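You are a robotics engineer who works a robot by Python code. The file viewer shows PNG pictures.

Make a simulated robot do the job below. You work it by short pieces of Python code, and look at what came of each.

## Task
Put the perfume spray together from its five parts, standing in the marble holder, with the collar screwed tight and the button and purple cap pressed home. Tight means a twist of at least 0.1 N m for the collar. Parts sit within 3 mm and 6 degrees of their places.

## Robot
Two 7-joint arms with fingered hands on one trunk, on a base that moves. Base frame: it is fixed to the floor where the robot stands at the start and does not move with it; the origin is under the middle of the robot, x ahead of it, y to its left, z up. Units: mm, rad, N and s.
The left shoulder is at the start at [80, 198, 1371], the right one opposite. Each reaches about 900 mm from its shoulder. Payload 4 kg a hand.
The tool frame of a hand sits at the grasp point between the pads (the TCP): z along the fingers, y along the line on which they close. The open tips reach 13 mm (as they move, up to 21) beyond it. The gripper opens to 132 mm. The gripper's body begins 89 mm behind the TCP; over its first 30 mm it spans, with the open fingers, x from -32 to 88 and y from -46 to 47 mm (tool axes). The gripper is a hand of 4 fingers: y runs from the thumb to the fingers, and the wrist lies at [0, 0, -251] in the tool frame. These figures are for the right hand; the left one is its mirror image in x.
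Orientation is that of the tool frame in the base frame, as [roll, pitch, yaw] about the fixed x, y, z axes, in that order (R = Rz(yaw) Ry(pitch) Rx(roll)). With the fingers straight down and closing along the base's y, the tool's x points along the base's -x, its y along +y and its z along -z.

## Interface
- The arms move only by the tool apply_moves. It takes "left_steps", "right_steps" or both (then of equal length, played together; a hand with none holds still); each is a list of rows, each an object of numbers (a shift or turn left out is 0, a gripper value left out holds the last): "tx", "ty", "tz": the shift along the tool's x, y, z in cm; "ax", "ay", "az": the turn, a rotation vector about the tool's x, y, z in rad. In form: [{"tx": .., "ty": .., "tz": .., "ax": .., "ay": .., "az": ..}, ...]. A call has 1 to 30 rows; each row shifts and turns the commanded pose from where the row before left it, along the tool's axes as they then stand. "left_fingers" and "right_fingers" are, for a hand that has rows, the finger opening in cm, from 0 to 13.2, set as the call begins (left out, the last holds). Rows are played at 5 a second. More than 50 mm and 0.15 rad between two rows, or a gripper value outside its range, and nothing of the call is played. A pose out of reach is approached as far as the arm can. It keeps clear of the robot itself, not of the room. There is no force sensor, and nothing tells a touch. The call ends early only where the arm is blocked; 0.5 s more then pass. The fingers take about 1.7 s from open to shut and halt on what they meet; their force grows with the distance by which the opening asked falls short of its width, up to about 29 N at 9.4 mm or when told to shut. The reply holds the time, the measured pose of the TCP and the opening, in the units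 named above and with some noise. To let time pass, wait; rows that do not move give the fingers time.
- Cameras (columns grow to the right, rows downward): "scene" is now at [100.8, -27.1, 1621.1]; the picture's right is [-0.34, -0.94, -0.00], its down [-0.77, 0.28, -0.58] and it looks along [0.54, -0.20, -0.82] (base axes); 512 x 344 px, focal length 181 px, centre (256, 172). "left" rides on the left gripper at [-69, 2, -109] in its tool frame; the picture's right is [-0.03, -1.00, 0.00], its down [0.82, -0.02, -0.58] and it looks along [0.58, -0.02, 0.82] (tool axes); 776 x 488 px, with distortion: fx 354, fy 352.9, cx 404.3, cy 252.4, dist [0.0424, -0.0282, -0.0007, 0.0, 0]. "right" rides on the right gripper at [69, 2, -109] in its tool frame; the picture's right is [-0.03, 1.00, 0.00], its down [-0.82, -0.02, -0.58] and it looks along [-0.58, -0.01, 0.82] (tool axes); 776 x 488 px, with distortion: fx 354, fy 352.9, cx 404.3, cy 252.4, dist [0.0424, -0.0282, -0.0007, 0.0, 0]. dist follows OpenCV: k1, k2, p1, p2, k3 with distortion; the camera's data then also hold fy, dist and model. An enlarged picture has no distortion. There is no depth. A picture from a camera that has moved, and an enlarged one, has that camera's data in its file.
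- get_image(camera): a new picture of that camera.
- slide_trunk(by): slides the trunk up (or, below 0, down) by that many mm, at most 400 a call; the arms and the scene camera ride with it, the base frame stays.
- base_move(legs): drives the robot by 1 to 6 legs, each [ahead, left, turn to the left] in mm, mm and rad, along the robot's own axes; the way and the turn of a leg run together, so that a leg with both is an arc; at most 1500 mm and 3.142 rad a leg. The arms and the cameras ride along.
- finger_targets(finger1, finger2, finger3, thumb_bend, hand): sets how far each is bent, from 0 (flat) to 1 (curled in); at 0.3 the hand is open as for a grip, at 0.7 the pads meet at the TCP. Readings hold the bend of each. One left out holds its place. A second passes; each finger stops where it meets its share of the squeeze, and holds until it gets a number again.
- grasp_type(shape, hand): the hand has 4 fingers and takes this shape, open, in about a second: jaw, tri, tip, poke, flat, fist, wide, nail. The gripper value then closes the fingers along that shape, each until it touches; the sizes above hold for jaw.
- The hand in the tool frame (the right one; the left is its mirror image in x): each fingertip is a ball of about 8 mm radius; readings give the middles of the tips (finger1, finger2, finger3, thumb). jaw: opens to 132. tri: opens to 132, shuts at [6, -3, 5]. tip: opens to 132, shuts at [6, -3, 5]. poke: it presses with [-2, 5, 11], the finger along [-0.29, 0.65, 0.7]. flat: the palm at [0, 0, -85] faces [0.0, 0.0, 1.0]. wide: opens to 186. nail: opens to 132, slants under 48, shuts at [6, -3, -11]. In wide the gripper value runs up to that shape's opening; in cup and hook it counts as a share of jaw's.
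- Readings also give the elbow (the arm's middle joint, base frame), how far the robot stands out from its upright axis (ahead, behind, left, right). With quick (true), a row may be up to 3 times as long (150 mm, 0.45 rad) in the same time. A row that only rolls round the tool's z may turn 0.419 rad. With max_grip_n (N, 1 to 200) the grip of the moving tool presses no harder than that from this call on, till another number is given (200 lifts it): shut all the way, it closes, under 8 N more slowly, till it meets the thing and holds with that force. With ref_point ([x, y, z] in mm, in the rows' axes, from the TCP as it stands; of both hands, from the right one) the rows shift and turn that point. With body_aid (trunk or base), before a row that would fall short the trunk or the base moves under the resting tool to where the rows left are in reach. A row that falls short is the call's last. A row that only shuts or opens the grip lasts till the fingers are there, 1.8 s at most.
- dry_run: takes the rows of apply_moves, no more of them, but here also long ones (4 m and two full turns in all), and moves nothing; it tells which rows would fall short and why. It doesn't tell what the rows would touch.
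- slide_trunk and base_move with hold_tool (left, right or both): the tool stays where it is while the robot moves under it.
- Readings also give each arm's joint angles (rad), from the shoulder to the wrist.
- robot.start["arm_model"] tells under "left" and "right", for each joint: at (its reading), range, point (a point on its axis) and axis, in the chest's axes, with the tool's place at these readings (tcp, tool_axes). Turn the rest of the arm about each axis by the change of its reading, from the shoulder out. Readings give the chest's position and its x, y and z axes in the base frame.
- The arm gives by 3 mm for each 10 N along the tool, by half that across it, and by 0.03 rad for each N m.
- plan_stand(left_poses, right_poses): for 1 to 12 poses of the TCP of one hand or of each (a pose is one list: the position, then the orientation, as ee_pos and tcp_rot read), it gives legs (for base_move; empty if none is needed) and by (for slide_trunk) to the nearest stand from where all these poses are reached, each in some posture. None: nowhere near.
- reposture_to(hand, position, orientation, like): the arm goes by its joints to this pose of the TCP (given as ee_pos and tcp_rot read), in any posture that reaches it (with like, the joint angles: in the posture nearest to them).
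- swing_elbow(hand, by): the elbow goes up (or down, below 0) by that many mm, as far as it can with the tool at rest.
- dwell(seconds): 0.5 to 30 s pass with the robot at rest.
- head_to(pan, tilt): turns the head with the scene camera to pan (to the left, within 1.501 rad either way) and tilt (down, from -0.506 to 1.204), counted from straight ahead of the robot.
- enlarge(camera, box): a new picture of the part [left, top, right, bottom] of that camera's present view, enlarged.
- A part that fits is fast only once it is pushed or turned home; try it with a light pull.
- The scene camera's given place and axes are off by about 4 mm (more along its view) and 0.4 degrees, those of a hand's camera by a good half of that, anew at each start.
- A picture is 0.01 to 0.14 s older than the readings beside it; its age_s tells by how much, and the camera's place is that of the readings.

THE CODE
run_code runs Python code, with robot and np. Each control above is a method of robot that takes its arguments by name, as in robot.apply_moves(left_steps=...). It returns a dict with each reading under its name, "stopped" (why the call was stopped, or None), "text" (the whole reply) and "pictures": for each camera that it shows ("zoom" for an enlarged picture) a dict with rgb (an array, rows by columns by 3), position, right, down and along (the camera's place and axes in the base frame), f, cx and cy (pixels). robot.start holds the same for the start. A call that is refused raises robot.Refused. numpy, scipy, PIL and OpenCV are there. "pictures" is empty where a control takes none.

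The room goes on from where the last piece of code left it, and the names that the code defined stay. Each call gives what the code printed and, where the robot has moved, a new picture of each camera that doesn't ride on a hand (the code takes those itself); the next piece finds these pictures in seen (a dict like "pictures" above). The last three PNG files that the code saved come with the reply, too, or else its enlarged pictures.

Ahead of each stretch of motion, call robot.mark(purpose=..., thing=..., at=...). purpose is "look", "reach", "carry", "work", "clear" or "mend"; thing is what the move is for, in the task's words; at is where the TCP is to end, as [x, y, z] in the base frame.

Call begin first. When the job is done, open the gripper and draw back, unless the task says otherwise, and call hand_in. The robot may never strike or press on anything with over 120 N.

Request:
begin()

```text
The code runs in /workdir/runs/start0.
time: 0.0
left_ee_pos: [454.9, -71.7, 971.7]
left_tcp_rot: [3.14, -0.001, 3.14]
left_opening: 131.8
left_shape: jaw
left_bend: [0.3, 0.3, 0.3, 0.3]
left_fingertips: [[-17.7, 73.5, 4.8], [17.6, 74.0, 5.1], [18.3, -74.2, 5.0], [-16.9, -74.0, 4.9]]
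left_joint angles: [-0.625, 0.164, 0.632, 1.262, 1.855, 2.85, -2.231]
left_elbow: [217.7, 99.1, 1117.0]
right_ee_pos: [184.2, -470.8, 971.9]
right_tcp_rot: [3.141, 0.001, -3.142]
right_opening: 131.9
right_shape: jaw
right_bend: [0.3, 0.3, 0.3, 0.3]
right_fingertips: [[17.6, 74.2, 5.6], [-17.6, 73.9, 4.9], [-18.0, -74.5, 5.3], [18.7, -74.2, 4.7]]
right_joint angles: [1.213, -0.768, 1.302, 1.485, 1.977, 2.719, -0.808]
right_elbow: [78.7, -201.4, 1124.6]
trunk travel left (down, up): [-781.0, 59.0]
robot x, y, heading: [1.3, -2.8, -0.001]
stands out: [548.0, 275.0, 291.0, 554.0]
chest position: [2.9, -1.7, 1372.2]
chest axes: [[1.0, 0.0, -0.0013], [0.0, 1.0, 0.0012], [0.0013, -0.0012, 1.0]]
head pan, tilt: [-0.353, 0.955]
at 0 s; pictures: scene
```

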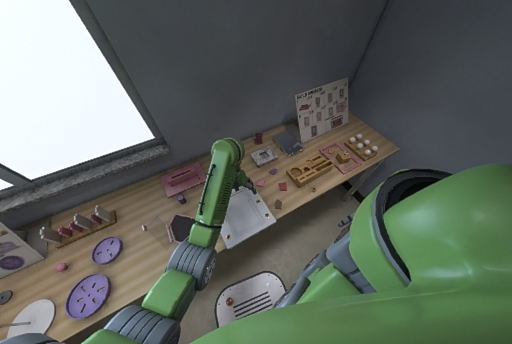

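```python
from PIL import Image
import cv2
def save(p,name,scale=1):
    im=Image.fromarray(np.asarray(p['rgb']).astype(np.uint8))
    if scale!=1: im=im.resize((int(im.width*scale),int(im.height*scale)),Image.LANCZOS)
    im.save(name)
print(robot.start.keys())
r=robot.enlarge(camera='scene',box=[220,90,400,230]); z1=r['pictures']['zoom']; save(z1,'z1.png')
print({k:v for k,v in z1.items() if k!='rgb'}, z1['rgb'].shape)
r=robot.get_image(camera='left'); L0=r['pictures']['left']; save(L0,'l0.png')
r=robot.get_image(camera='right'); R0=r['pictures']['right']; save(R0,'r0.png')
print({k:v for k,v in L0.items() if k!='rgb'})
print(robot.start['arm_model'])
```

```text
dict_keys(['stopped', 'text', 'time', 'left_ee_pos', 'left_tcp_rot', 'left_opening', 'left_shape', 'left_bend', 'left_fingertips', 'left_joint angles', 'left_elbow', 'right_ee_pos', 'right_tcp_rot', 'right_opening', 'right_shape', 'right_bend', 'right_fingertips', 'right_joint angles', 'right_elbow', 'trunk travel left (down, up)', 'robot x, y, heading', 'stands out', 'chest position', 'chest axes', 'head pan, tilt', 'pictures', 'arm_model'])
{'position': array([ 100.8,  -27.1, 1621.1]), 'right': array([-3.447e-01, -9.387e-01, -6.000e-04]), 'down': array([-0.7664,  0.2818, -0.5772]), 'along': array([ 0.542 , -0.1985, -0.8166]), 'f': 443.7, 'cx': 123.3, 'cy': 201.5, 'age_s': 0.024} (344, 512, 3)
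{'position': array([ 523. ,  -69.8, 1081.9]), 'right': array([ 2.570e-02, -9.997e-01, -8.000e-04]), 'down': array([-0.8155, -0.0216,  0.5785]), 'along': array([-0.5783, -0.0142, -0.8157]), 'f': 354.0, 'cx': 404.3, 'cy': 252.4, 'fy': 352.9, 'dist': array([ 0.0424, -0.0282, -0.0007,  0.    ,  0.    ]), 'model': 'radial', 'age_s': 0.023}
{'left': {'at': [-0.62535, 0.16354, 0.63251, 1.26222, 1.85581, 2.85047, -2.23123], 'range': [[-1.8675, 1.8675], [-1.15192, 2.16421], [-0.45379, 1.65806], [0.03491, 2.56563], [-2.86234, 2.86234], [-2.86234, 2.86234], [-3.00197, 3.00197]], 'point': [[78.1, 199.2, 100.1], [78.2, 199.1, 0.0], [100.6, 182.9, -165.6], [218.5, 97.8, -257.1], [302.1, 37.4, -243.0], [450.6, -69.7, -145.5], [450.7, -69.8, -215.5]], 'axis': [[-0.0013, 0.0012, 1.0], [-0.5853, -0.8108, 0.0002], [-0.5853, -0.8108, 0.0002], [-0.5853, -0.8108, 0.0002], [-0.7157, 0.5166, -0.47], [-0.5321, 0.6845, 0.4983], [-0.0018, 0.0013, 1.0]], 'slides': [False, False, False, False, False, False, False], 'tcp': [451.0, -70.1, -396.8], 'tool_axes': [[-1.0, 0.0, -0.0017], [0.0, 1.0, -0.0013], [0.0018, -0.0013, -1.0]]}, 'right': {'at': [1.21318, -0.76742, 1.30132, 1.4858, 1.97659, 2.7187, -0.80739], 'range': [[-1.8675, 1.8675], [-1.15192, 2.16421], [-0.45379, 1.65806], [0.03491, 2.56563], [-2.86234, 2.86234], [-2.86234, 2.86234], [-3.00197, 3.00197]], 'point': [[78.1, -195.8, 100.5], [78.2, -196.0, 0.5], [37.5, -86.9, -120.6], [78.5, -196.1, -246.6], [114.7, -293.2, -236.5], [180.1, -468.2, -146.2], [180.2, -468.3, -216.2]], 'axis': [[0.0013, -0.0012, -1.0], [-0.9367, -0.3501, -0.0008], [-0.9367, -0.3501, -0.0008], [-0.9367, -0.3501, -0.0008], [0.3148, -0.8434, 0.4355], [0.5996, -0.6264, -0.4981], [0.0019, -0.0015, -1.0]], 'slides': [False, False, False, False, False, False, False], 'tcp': [180.5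, -468.5, -397.5], 'tool_axes': [[-1.0, 0.0002, -0.0019], [0.0002, 1.0, -0.0015], [0.0019, -0.0015, -1.0]]}}
at 0 s; pictures: z1.png, l0.png, r0.png
```

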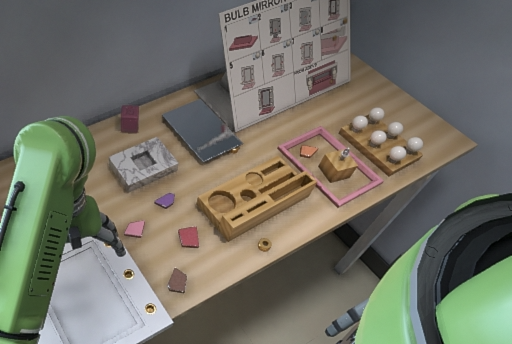

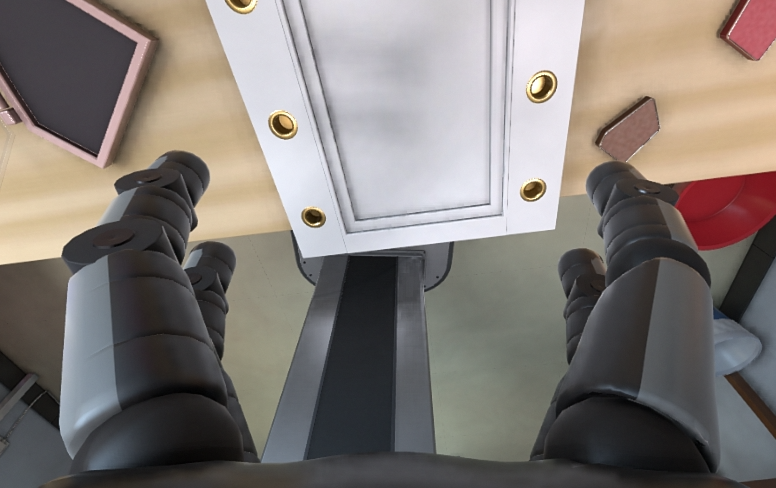

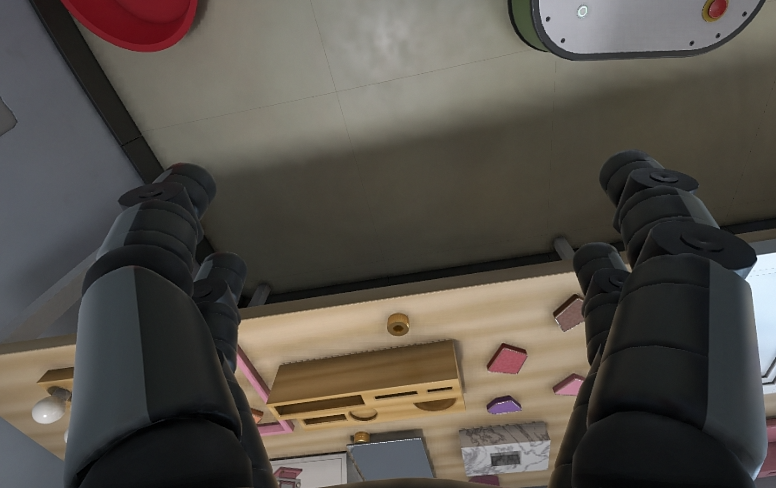

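```python
def zoom(cam,box,name,scale=2):
    r=robot.enlarge(camera=cam,box=box); z=r['pictures']['zoom']; save(z,name,scale); return z
za=zoom('scene',[240,120,326,178],'za.png')
zb=zoom('scene',[130,160,230,250],'zb.png')
zc=zoom('scene',[0,190,140,344],'zc.png')
```

```text
at 0 s; pictures: za.png, zb.png, zc.png
```

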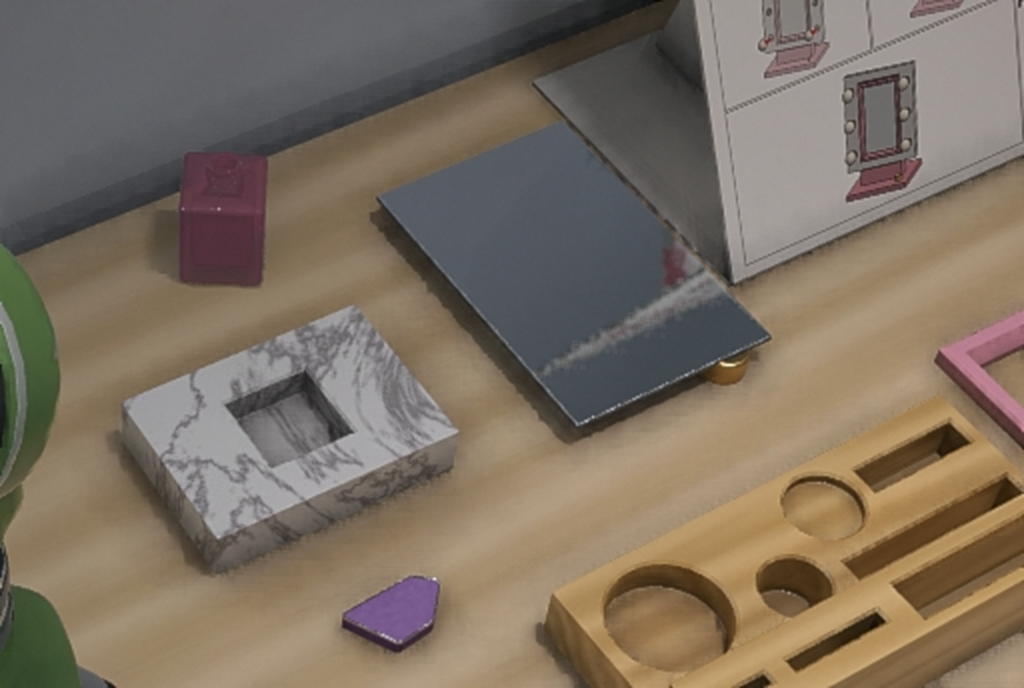

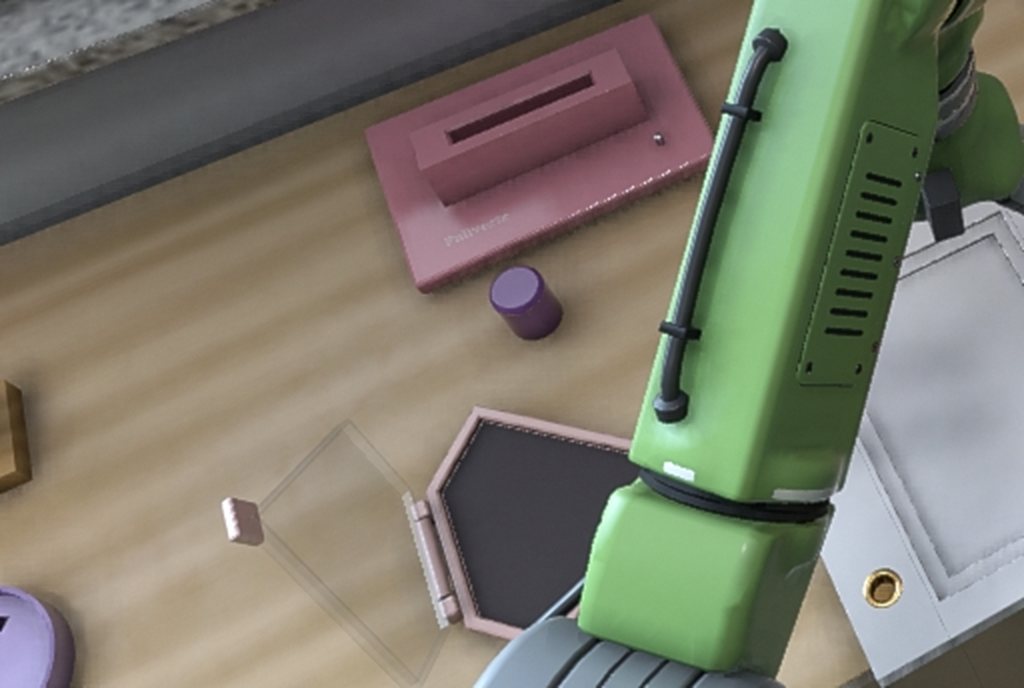

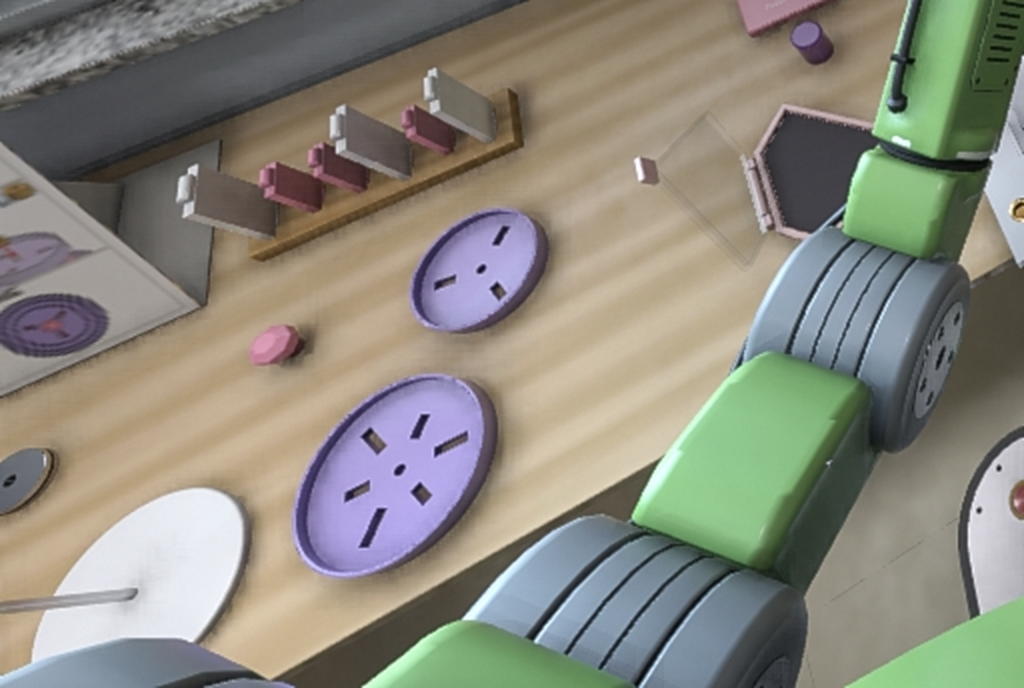

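```python
zd=zoom('scene',[315,132,365,172],'zd.png')
ze=zoom('scene',[296,175,332,200],'ze.png')
zf=zoom('scene',[286,135,322,160],'zf.png')
for z in (zd,ze,zf): print(z['f'],z['cx'],z['cy'],z['rgb'].shape)
```

```text
1552.9 -466.4 344.0 (344, 512, 3)
2484.6 -542.1 -41.3 (344, 512, 3)
2484.6 -404.5 509.1 (344, 512, 3)
at 0 s; pictures: zd.png, ze.png, zf.png
```

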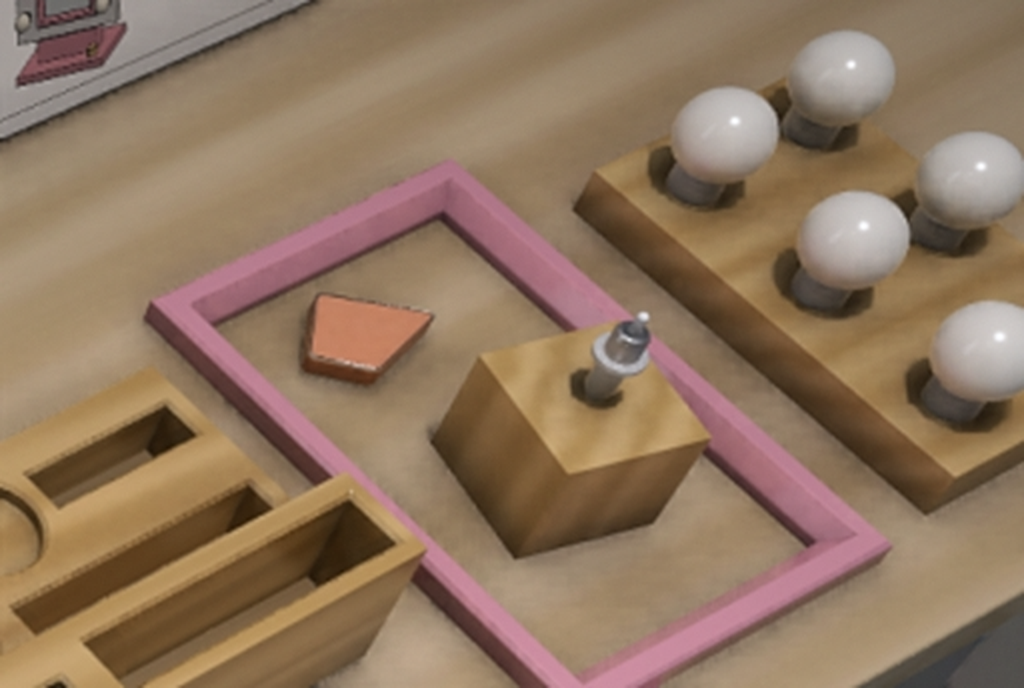

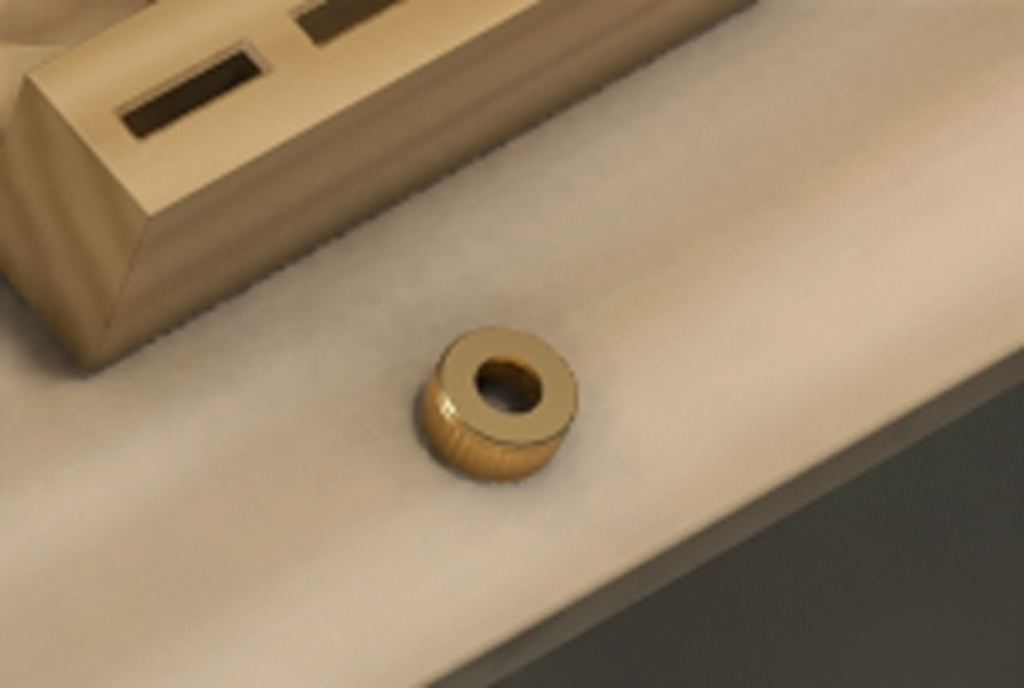

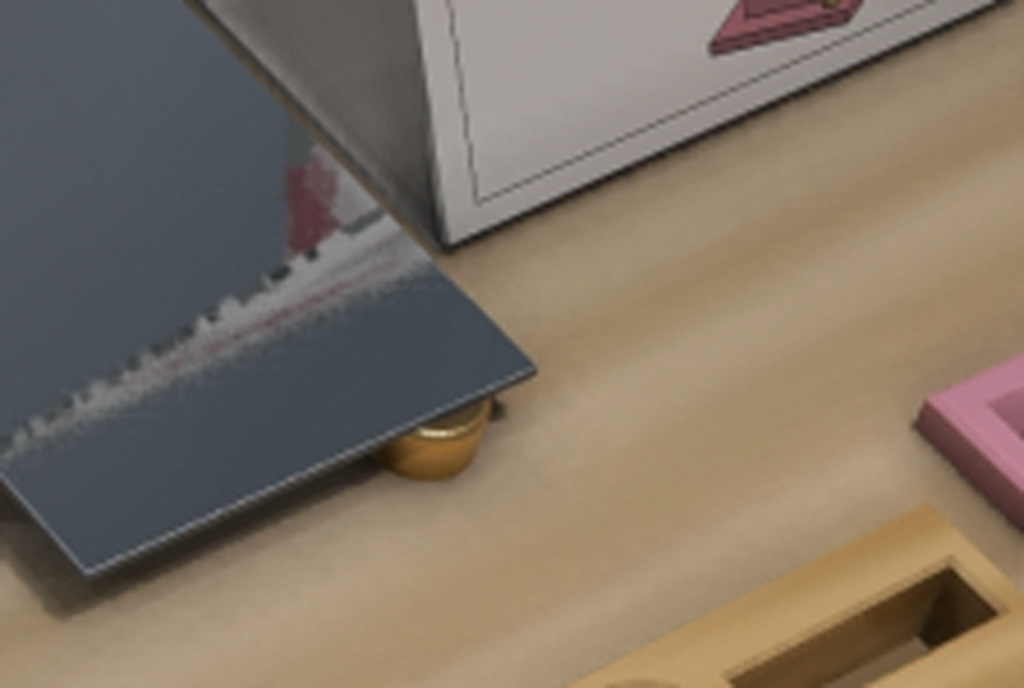

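```python
ra=zoom('right',[320,400,450,488],'ra.png')
rb=zoom('right',[440,400,570,488],'rb.png')
rc=zoom('right',[335,285,465,372],'rc.png')
for z in (ra,rb,rc): print({k:v for k,v in z.items() if k!='rgb'},z['rgb'].shape)
```

```text
{'position': array([ 113.8, -469.9, 1080.8]), 'right': array([2.490e-02, 9.997e-01, 4.000e-04]), 'down': array([ 0.8172, -0.0206,  0.5761]), 'along': array([ 0.5759, -0.0141, -0.8175]), 'f': 1992.6, 'cx': 495.5, 'cy': -827.6, 'age_s': 0.023} (487, 776, 3)
{'position': array([ 113.8, -469.9, 1080.8]), 'right': array([2.490e-02, 9.997e-01, 4.000e-04]), 'down': array([ 0.8172, -0.0206,  0.5761]), 'along': array([ 0.5759, -0.0141, -0.8175]), 'f': 1980.8, 'cx': -169.1, 'cy': -819.8, 'age_s': 0.023} (487, 776, 3)
{'position': array([ 113.8, -469.9, 1080.8]), 'right': array([2.490e-02, 9.997e-01, 4.000e-04]), 'down': array([ 0.8172, -0.0206,  0.5761]), 'along': array([ 0.5759, -0.0141, -0.8175]), 'f': 1984.7, 'cx': 412.0, 'cy': -183.0, 'age_s': 0.023} (487, 776, 3)
at 0 s; pictures: ra.png, rb.png, rc.png
```

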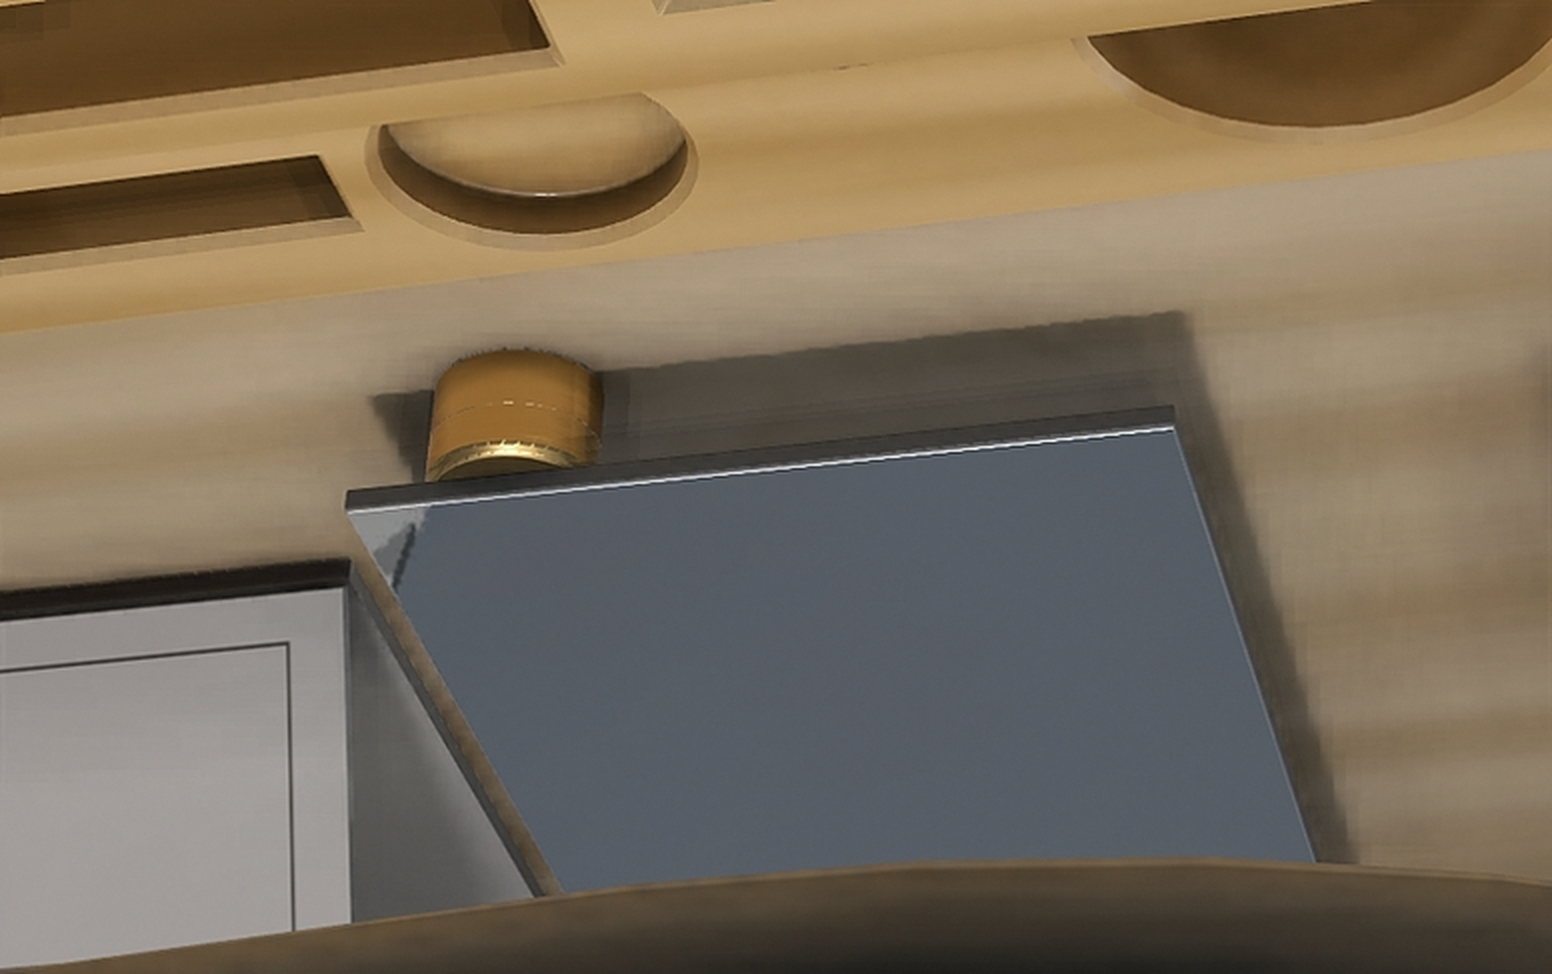

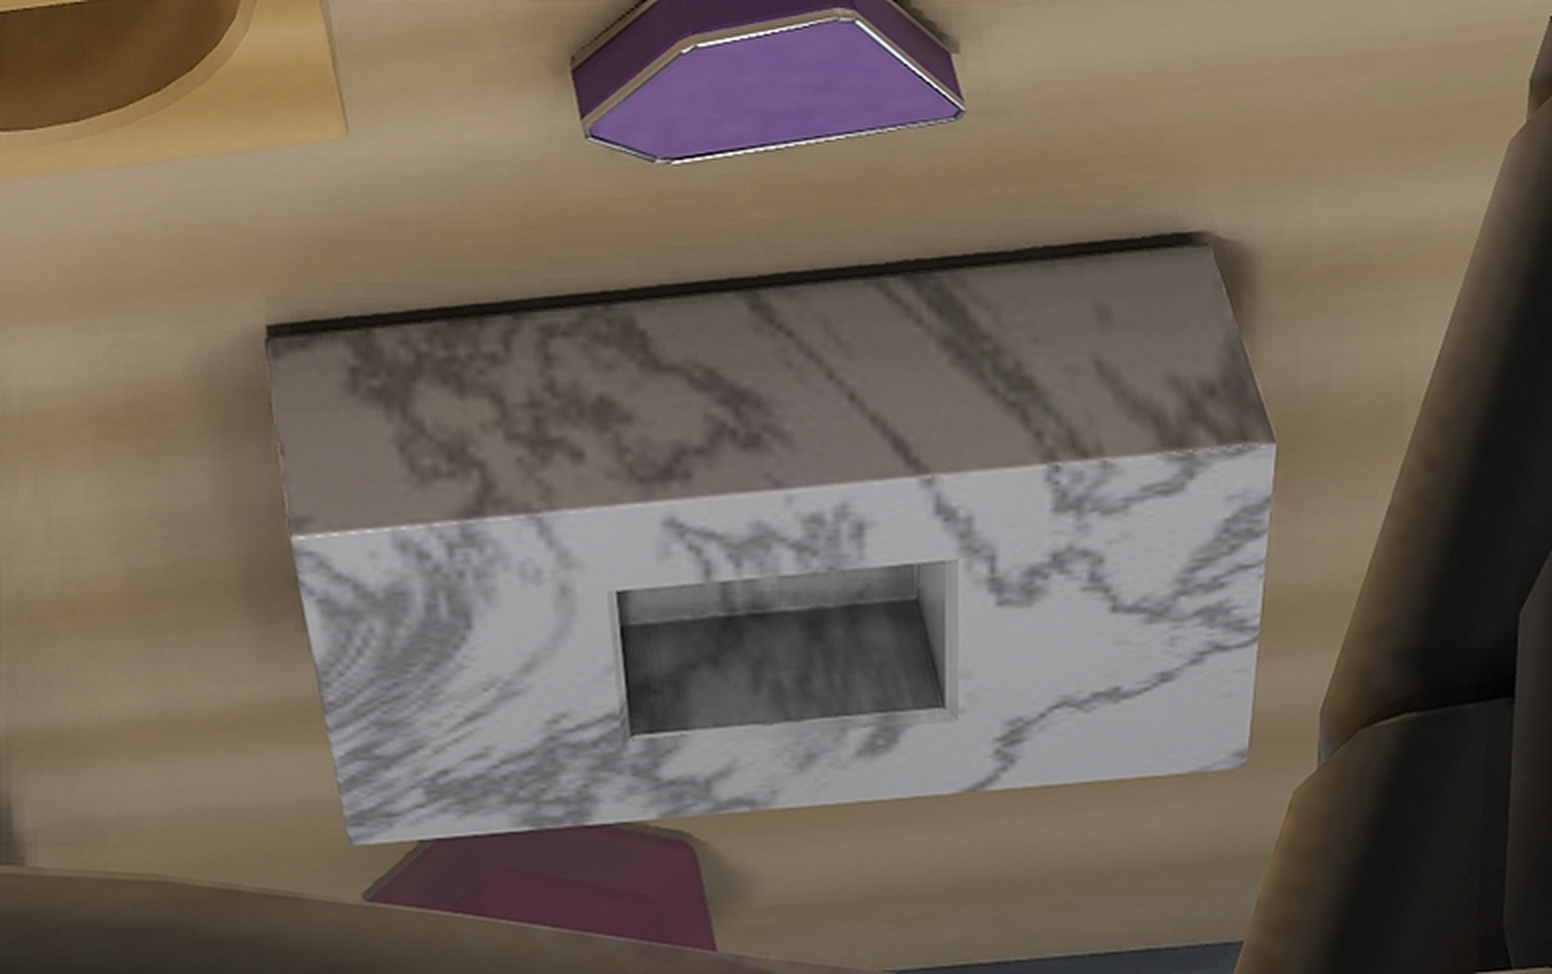

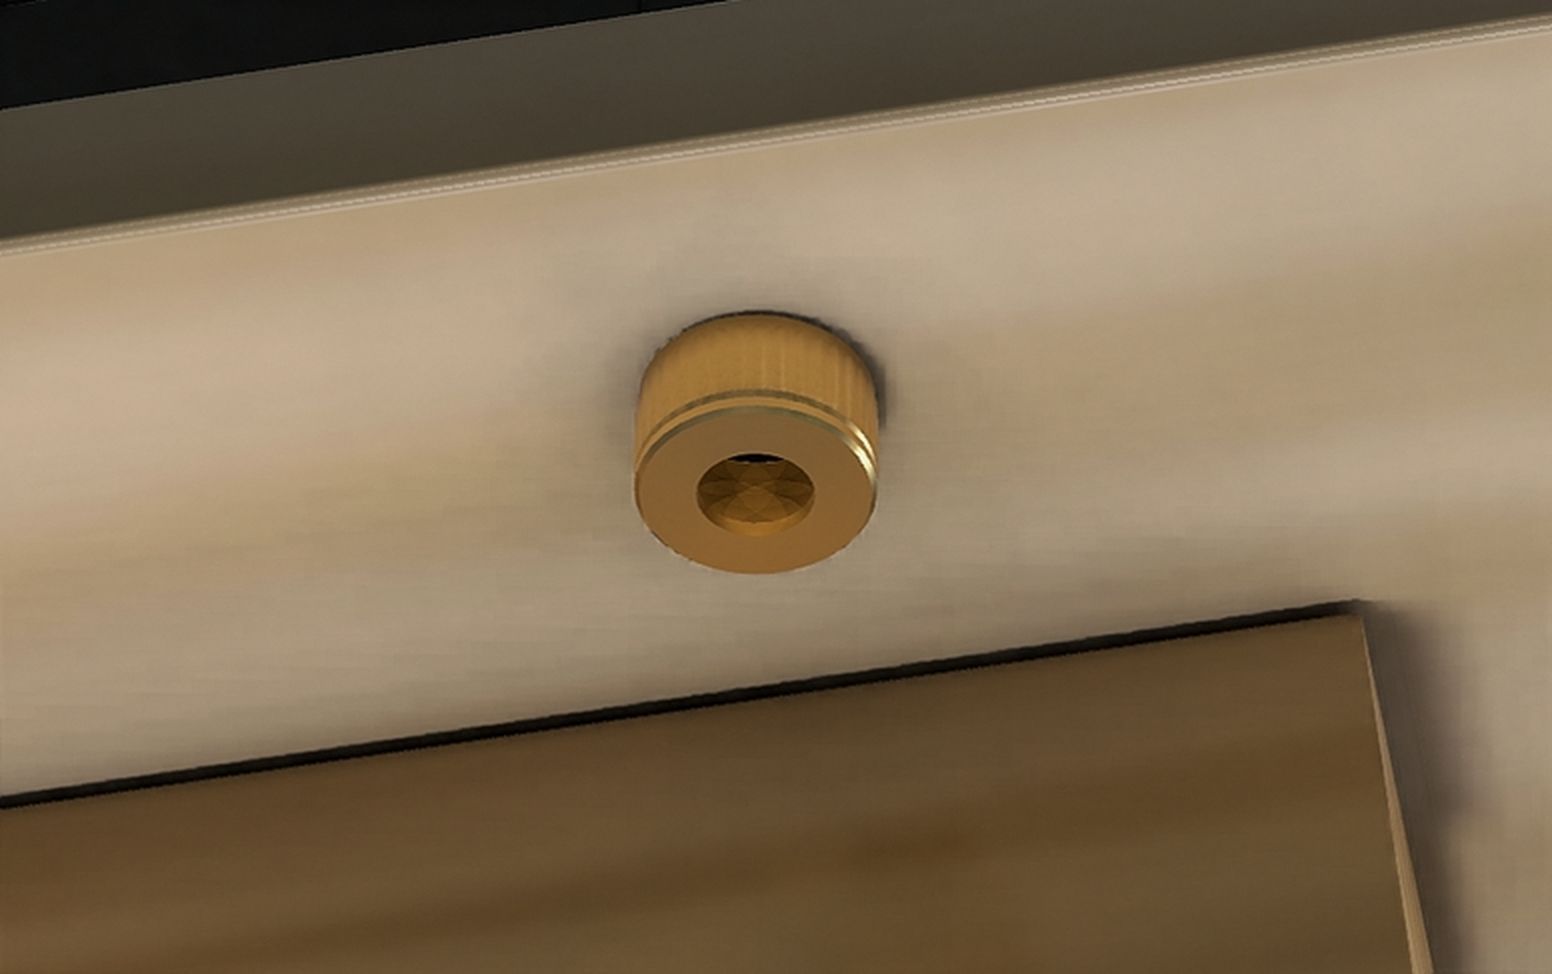

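```python
def ray(p,u,v,s=2):
    # u,v in saved picture scaled by s
    u=(u+0.5)/s-0.5; v=(v+0.5)/s-0.5
    if 'dist' in p and p.get('dist') is not None:
        K=np.array([[p['f'],0,p['cx']],[0,p['fy'],p['cy']],[0,0,1]])
        x,y=cv2.undistortPoints(np.array([[[u,v]]],float),K,np.array(p['dist']))[0,0]
    else:
        x=(u-p['cx'])/p['f']; y=(v-p['cy'])/p['f']
    d=p['along']+x*p['right']+y*p['down']
    return np.array(p['position'],float),d/np.linalg.norm(d)
def tri(*rays):
    A=np.zeros((3,3));b=np.zeros(3)
    for o,d in rays:
        M=np.eye(3)-np.outer(d,d);A+=M;b+=M@o
    X=np.linalg.solve(A,b)
    return X,[round(float(np.linalg.norm((np.eye(3)-np.outer(d,d))@(X-o))),2) for o,d in rays]
def onz(r,z):
    o,d=r; return o+d*(z-o[2])/d[2]
def proj(p,X,s=2):
    v=np.array(X,float)-p['position']; x=v@p['right']/(v@p['along']); y=v@p['down']/(v@p['along'])
    if 'dist' in p and p.get('dist') is not None:
        k1,k2,p1,p2,k3=p['dist']; r2=x*x+y*y; k=1+k1*r2+k2*r2*r2
        x,y=x*k+2*p1*x*y+p2*(r2+2*x*x), y*k+p1*(r2+2*y*y)+2*p2*x*y
        u=p['f']*x+p['cx']; w=p['fy']*y+p['cy']
    else:
        u=p['f']*x+p['cx']; w=p['f']*y+p['cy']
    return np.array([(u+0.5)*s-0.5,(w+0.5)*s-0.5])
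np.set_printoptions(precision=1,suppress=True)
print('collar top',tri(ray(ze,508,385),ray(rc,756,492)))
print('holder top near right',tri(ray(za,459,431),ray(rb,292,536)))
print('holder top near left',tri(ray(za,218,541),ray(rb,1276,442)))
print('holder top far left',tri(ray(za,123,403),ray(rb,1246,768)))
print('holder top far right',tri(ray(za,355,305),ray(rb,351,845)))
print('pocket nr',tri(ray(za,356,432),ray(rb,611,591)))
print('pocket nl',tri(ray(za,272,469),ray(rb,958,560)))
print('pocket fl',tri(ray(za,224,404),ray(rb,958,718)))
print('pocket fr',tri(ray(za,306,370),ray(rb,627,745)))
print('mirror nr',tri(ray(zf,537,371),ray(ra,346,512)))
print('mirror nl',tri(ray(zf,87,575),ray(ra,1175,428)))
print('holder bottom nl',tri(ray(za,216,573),ray(rb,1208,240)))
print('org bottom',tri(ray(ze,90,373),ray(rc,1362,610)))
```

```text
collar top (array([ 450.4, -486.7,  771.8]), [1.27, 1.27])
holder top near right (array([ 712.3, -393.6,  790.6]), [1.83, 1.83])
holder top near left (array([ 688.7, -254.9,  790.8]), [1.76, 1.76])
holder top far left (array([ 786.9, -239.8,  791.9]), [2.23, 2.23])
holder top far right (array([ 810.3, -377.6,  791.3]), [1.7, 1.7])
pocket nr (array([ 729.9, -344.8,  790.5]), [1.61, 1.61])
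pocket nl (array([ 720.7, -295.4,  791.5]), [2.21, 2.21])
pocket fl (array([ 768.4, -287.8,  792.2]), [2.16, 2.16])
pocket fr (array([ 777.3, -336.8,  790.9]), [1.28, 1.28])
mirror nr (array([ 723.9, -582.7,  778.4]), [0.52, 0.52])
mirror nl (array([ 703.7, -458.4,  778.4]), [1.27, 1.27])
holder bottom nl (array([ 691.2, -254.8,  760.2]), [2.57, 2.57])
org bottom (array([ 485.7, -415.8,  760.5]), [1.84, 1.84])
at 0 s; pictures: none, as the robot has not moved
```

```python
T=758.5
zg=zoom('scene',[245,126,275,150],'zg.png')
zh=zoom('scene',[168,188,198,210],'zh.png')
for n,z,uv in [('mirror far left',za,(377,198)),('mirror far right',za,(562,122))]:
    print(n,onz(ray(z,*uv),T+3))
print('card near-left',onz(ray(zf,447,250),T),'card base far',onz(ray(za,533,80),T))
print('button bottom front',onz(ray(zf,432,480),T),onz(ray(ra,517,348),T))
print('button sides',onz(ray(ra,431,392),T),onz(ray(ra,604,388),T))
print('bottle bottom',onz(ray(za,180,281),T),onz(ray(za,264,284),T))
print('cap bottom',onz(ray(zb,537,315),T))
print('block bottom',onz(ray(zd,518,556),T),onz(ray(zd,652,523),T),onz(ray(zd,433,432),T))
for h in (50,55,60,65,70):
    print(h,'block top',onz(ray(zd,570,474),T+h),onz(ray(zd,711,440),T+h),onz(ray(zd,481,356),T+h),'hole',onz(ray(zd,600,388),T+h))
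print('table back edge',onz(ray(za,0,255),T),onz(ray(za,660,5),T))
print('table front edge',onz(ray(rc,0,250),T),onz(ray(rc,1550,22),T))
```

```text
mirror far left [ 909.9 -435.9  761.5]
mirror far right [ 930.8 -562.7  761.5]
card near-left [ 780.8 -595.4  758.5] card base far [ 973.1 -564.4  758.5]
button bottom front [ 717.3 -557.1  758.5] [ 714.2 -557.5  758.5]
button sides [ 726.7 -572.   758.5] [ 726.2 -545.1  758.5]
bottle bottom [ 890.1 -309.1  758.5] [ 871.9 -352.   758.5]
cap bottom [629.4 186.7 758.5]
block bottom [ 551.3 -733.6  758.5] [ 547.4 -786.8  758.5] [ 609.7 -738.6  758.5]
50 block top [ 548.6 -729.9  808.5] [ 544.6 -783.8  808.5] [ 603.6 -732.9  808.5] hole [ 577.1 -762.7  808.5]
55 block top [ 545.8 -725.6  813.5] [ 541.9 -779.1  813.5] [ 600.5 -728.5  813.5] hole [ 574.2 -758.1  813.5]
60 block top [ 543.1 -721.2  818.5] [ 539.1 -774.5  818.5] [ 597.4 -724.2  818.5] hole [ 571.2 -753.6  818.5]
65 block top [ 540.3 -716.9  823.5] [ 536.4 -769.8  823.5] [ 594.3 -719.9  823.5] hole [ 568.3 -749.1  823.5]
70 block top [ 537.6 -712.6  828.5] [ 533.7 -765.2  828.5] [ 591.2 -715.5  828.5] hole [ 565.4 -744.5  828.5]
table back edge [ 943.8 -221.3  758.5] [1008.5 -667.8  758.5]
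table front edge [ 422.5 -569.5  758.5] [ 393.4 -399.4  758.5]
at 0 s; pictures: zg.png, zh.png
```

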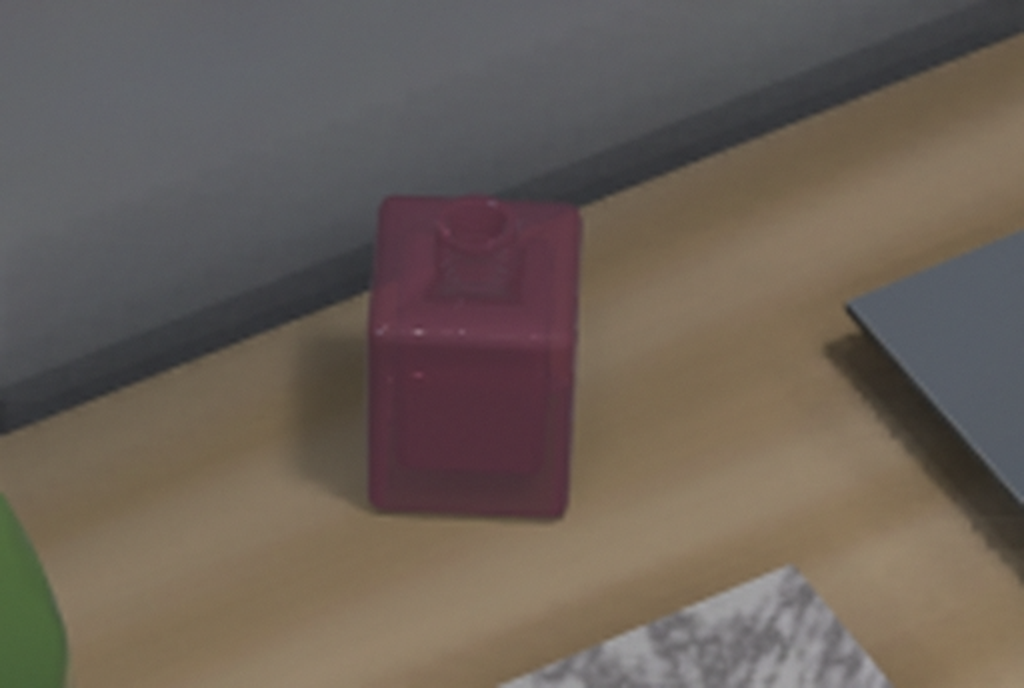

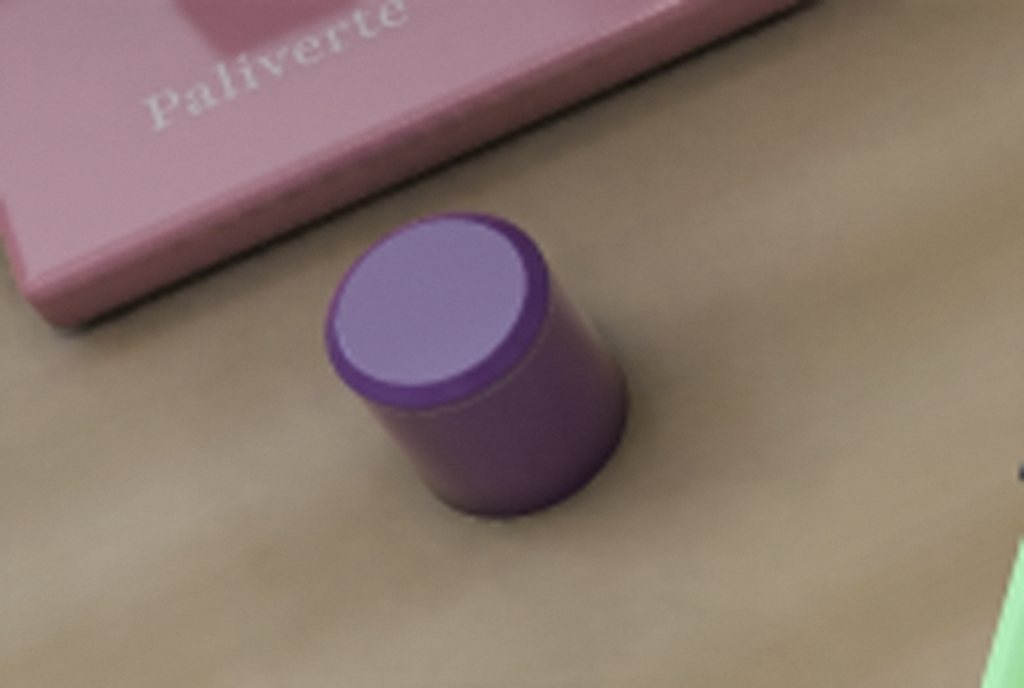

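```python
zi=zoom('scene',[285,72,365,145],'zi.png')
zj=zoom('scene',[215,135,295,215],'zj.png')
zk=zoom('scene',[330,105,410,185],'zk.png')
```

```text
at 0 s; pictures: zi.png, zj.png, zk.png
```

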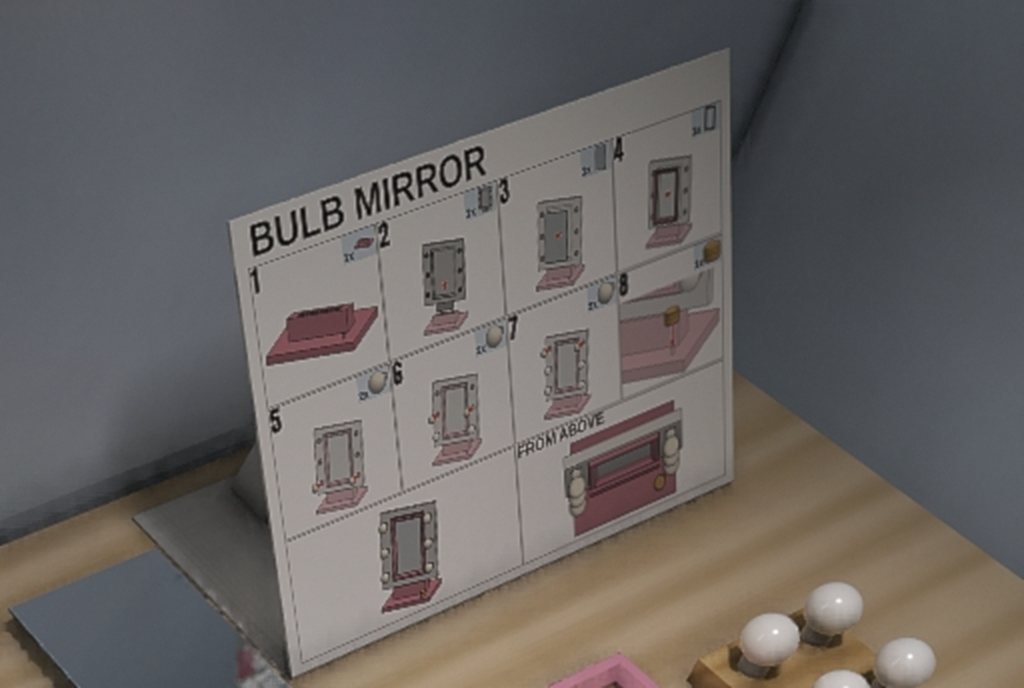

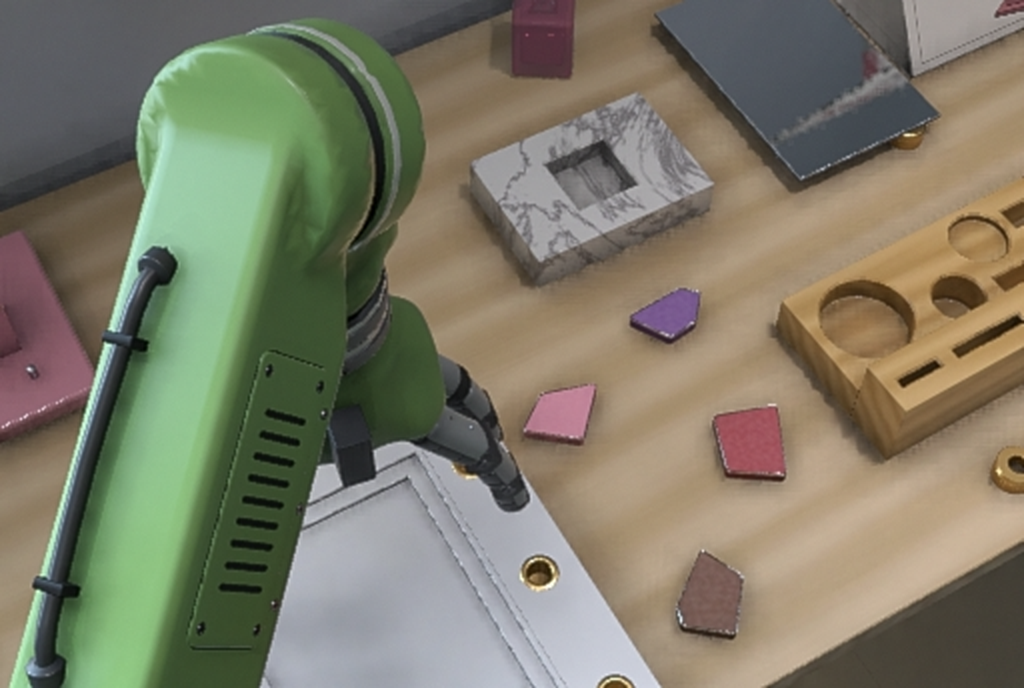

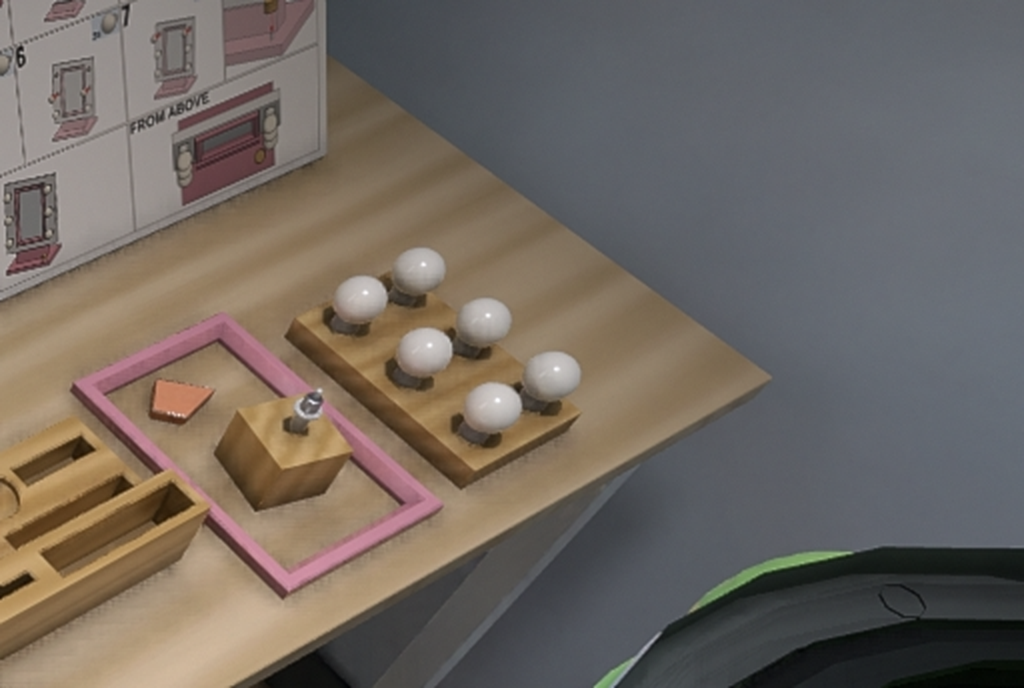

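```python
from scipy.spatial.transform import Rotation as Rot
from scipy.optimize import least_squares
a0=0.166
e1=np.array([np.cos(a0),np.sin(a0),0]); e2=np.array([-np.sin(a0),np.cos(a0),0])
def uv(X): X=np.array(X,float); return np.array([X@e1,X@e2,X[2]])
def xy(u,v,z): return u*e1+v*e2+np.array([0,0,z])
rd=zoom('right',[220,200,600,340],'rd.png',1)
re_=zoom('right',[480,0,776,120],'re.png',1)
S0=robot.start['pictures']['scene']
for px in [(300,289),(500,261)]:
    print('baseboard',uv(onz(ray(R0,*px,s=1),0)))
print('base front tri',tri(ray(S0,229,302,1),ray(R0,714,8,1)))
for z in (200,250,300): print(z,onz(ray(S0,250,273,1),z),onz(ray(R0,640,59,1),z),onz(ray(L0,380,258,1),z))
AM=robot.start['arm_model']
def fk(side,q):
    m=AM[side]; R=np.eye(3); t=np.zeros(3); pts=[]
    for i in range(7):
        p=np.array(m['point'][i]); ax=np.array(m['axis'][i]); ax=ax/np.linalg.norm(ax)
        pts.append(R@p+t)
        Ri=Rot.from_rotvec(ax*(q[i]-m['at'][i])).as_matrix()
        t=R@(p-Ri@p)+t; R=R@Ri
    return R@np.array(m['tcp'])+t, R@np.array(m['tool_axes']).T, np.array(pts)
print(fk('right',AM['right']['at']))
```

```text
baseboard [  880.  -1071.6     0. ]
baseboard [ 890.7 -278.     0. ]
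base front tri (array([144.3, 135.9, 232.8]), [3.7, 3.7])
200 [256.5 -39.2 200. ] [232.6  39.2 200. ] [-125.5  -10.7  200. ]
250 [251.  -38.8 250. ] [225.9  10.3 250. ] [-88.7 -14.  250. ]
300 [245.6 -38.4 300. ] [219.1 -18.6 300. ] [-51.9 -17.4 300. ]
(array([ 180.5, -468.5, -397.5]), array([[-1.,  0.,  0.],
       [ 0.,  1., -0.],
       [-0., -0., -1.]]), array([[  78.1, -195.8,  100.5],
       [  78.2, -196. ,    0.5],
       [  37.5,  -86.9, -120.6],
       [  78.5, -196.1, -246.6],
       [ 114.7, -293.2, -236.5],
       [ 180.1, -468.2, -146.2],
       [ 180.2, -468.3, -216.2]]))
at 0 s; pictures: rd.png, re.png
```

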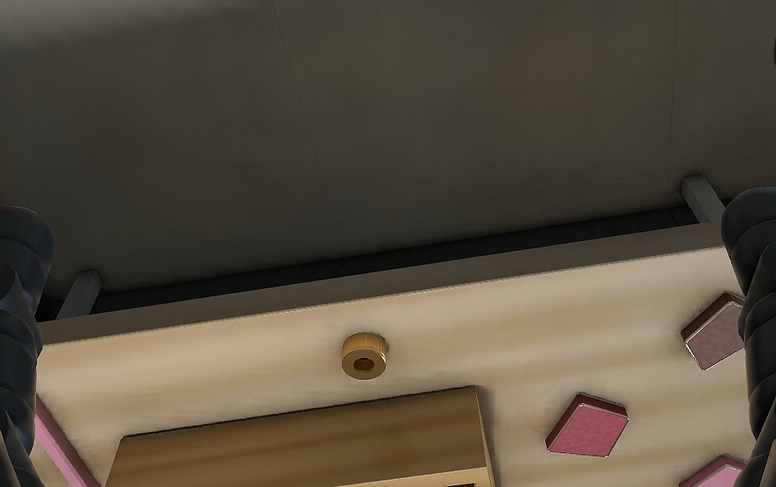

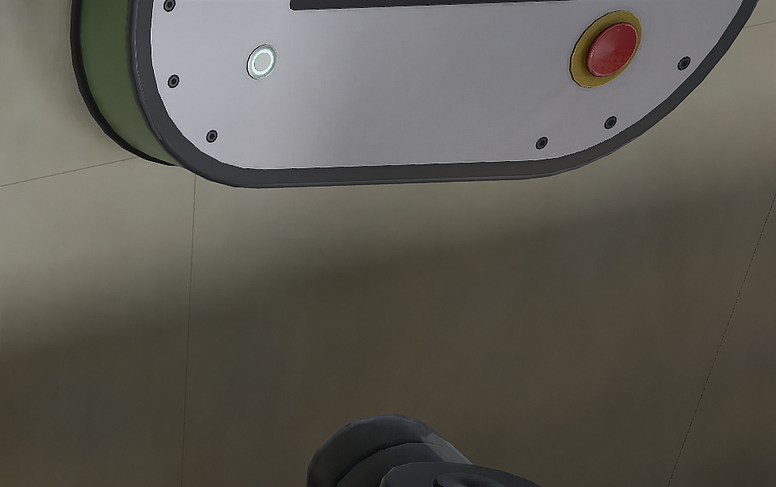

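```python
for n,p,px in [('leg back R',R0,(263,287)),('leg back L',R0,(560,238)),('basin edge',R0,(196,5)),('basin front',R0,(140,52)),('basin L',L0,(680,215)),('basin L2',L0,(720,249)),('front leg',S0,(340,186))]:
    print(n,uv(onz(ray(p,*px,s=1),0)),uv(onz(ray(p,*px,s=1),120)))
print('right wall',uv(onz(ray(R0,100,95,1),0)),uv(onz(ray(R0,160,180,1),0)))
print('table right corner',uv(onz(ray(S0,400,149,1),T)))
zl=zoom('scene',[140,190,340,330],'zl.png')
rf=zoom('right',[560,60,776,330],'rf.png',1)
lf=zoom('left',[0,180,300,488],'lf.png',1)
```

```text
leg back R [  841.8 -1211.4     0. ] [  752.1 -1130.5   120. ]
leg back L [826.8 -63.1   0. ] [ 738.8 -109.7  120. ]
basin edge [ -51.8 -989.7    0. ] [ -42.2 -933.3  120. ]
basin front [   14.1 -1187.6     0. ] [   16.4 -1109.3   120. ]
basin L [ -231.4 -1006.6     0. ] [-149.8 -912.2  120. ]
basin L2 [ -402.  -1193.8     0. ] [ -301.5 -1078.6   120. ]
front leg [  502.3 -1281.5     0. ] [  472.1 -1189.9   120. ]
right wall [   88.3 -1362.5     0. ] [  352.3 -1345.      0. ]
table right corner [  323.9 -1237.8   758.5]
at 0 s; pictures: zl.png, rf.png, lf.png
```

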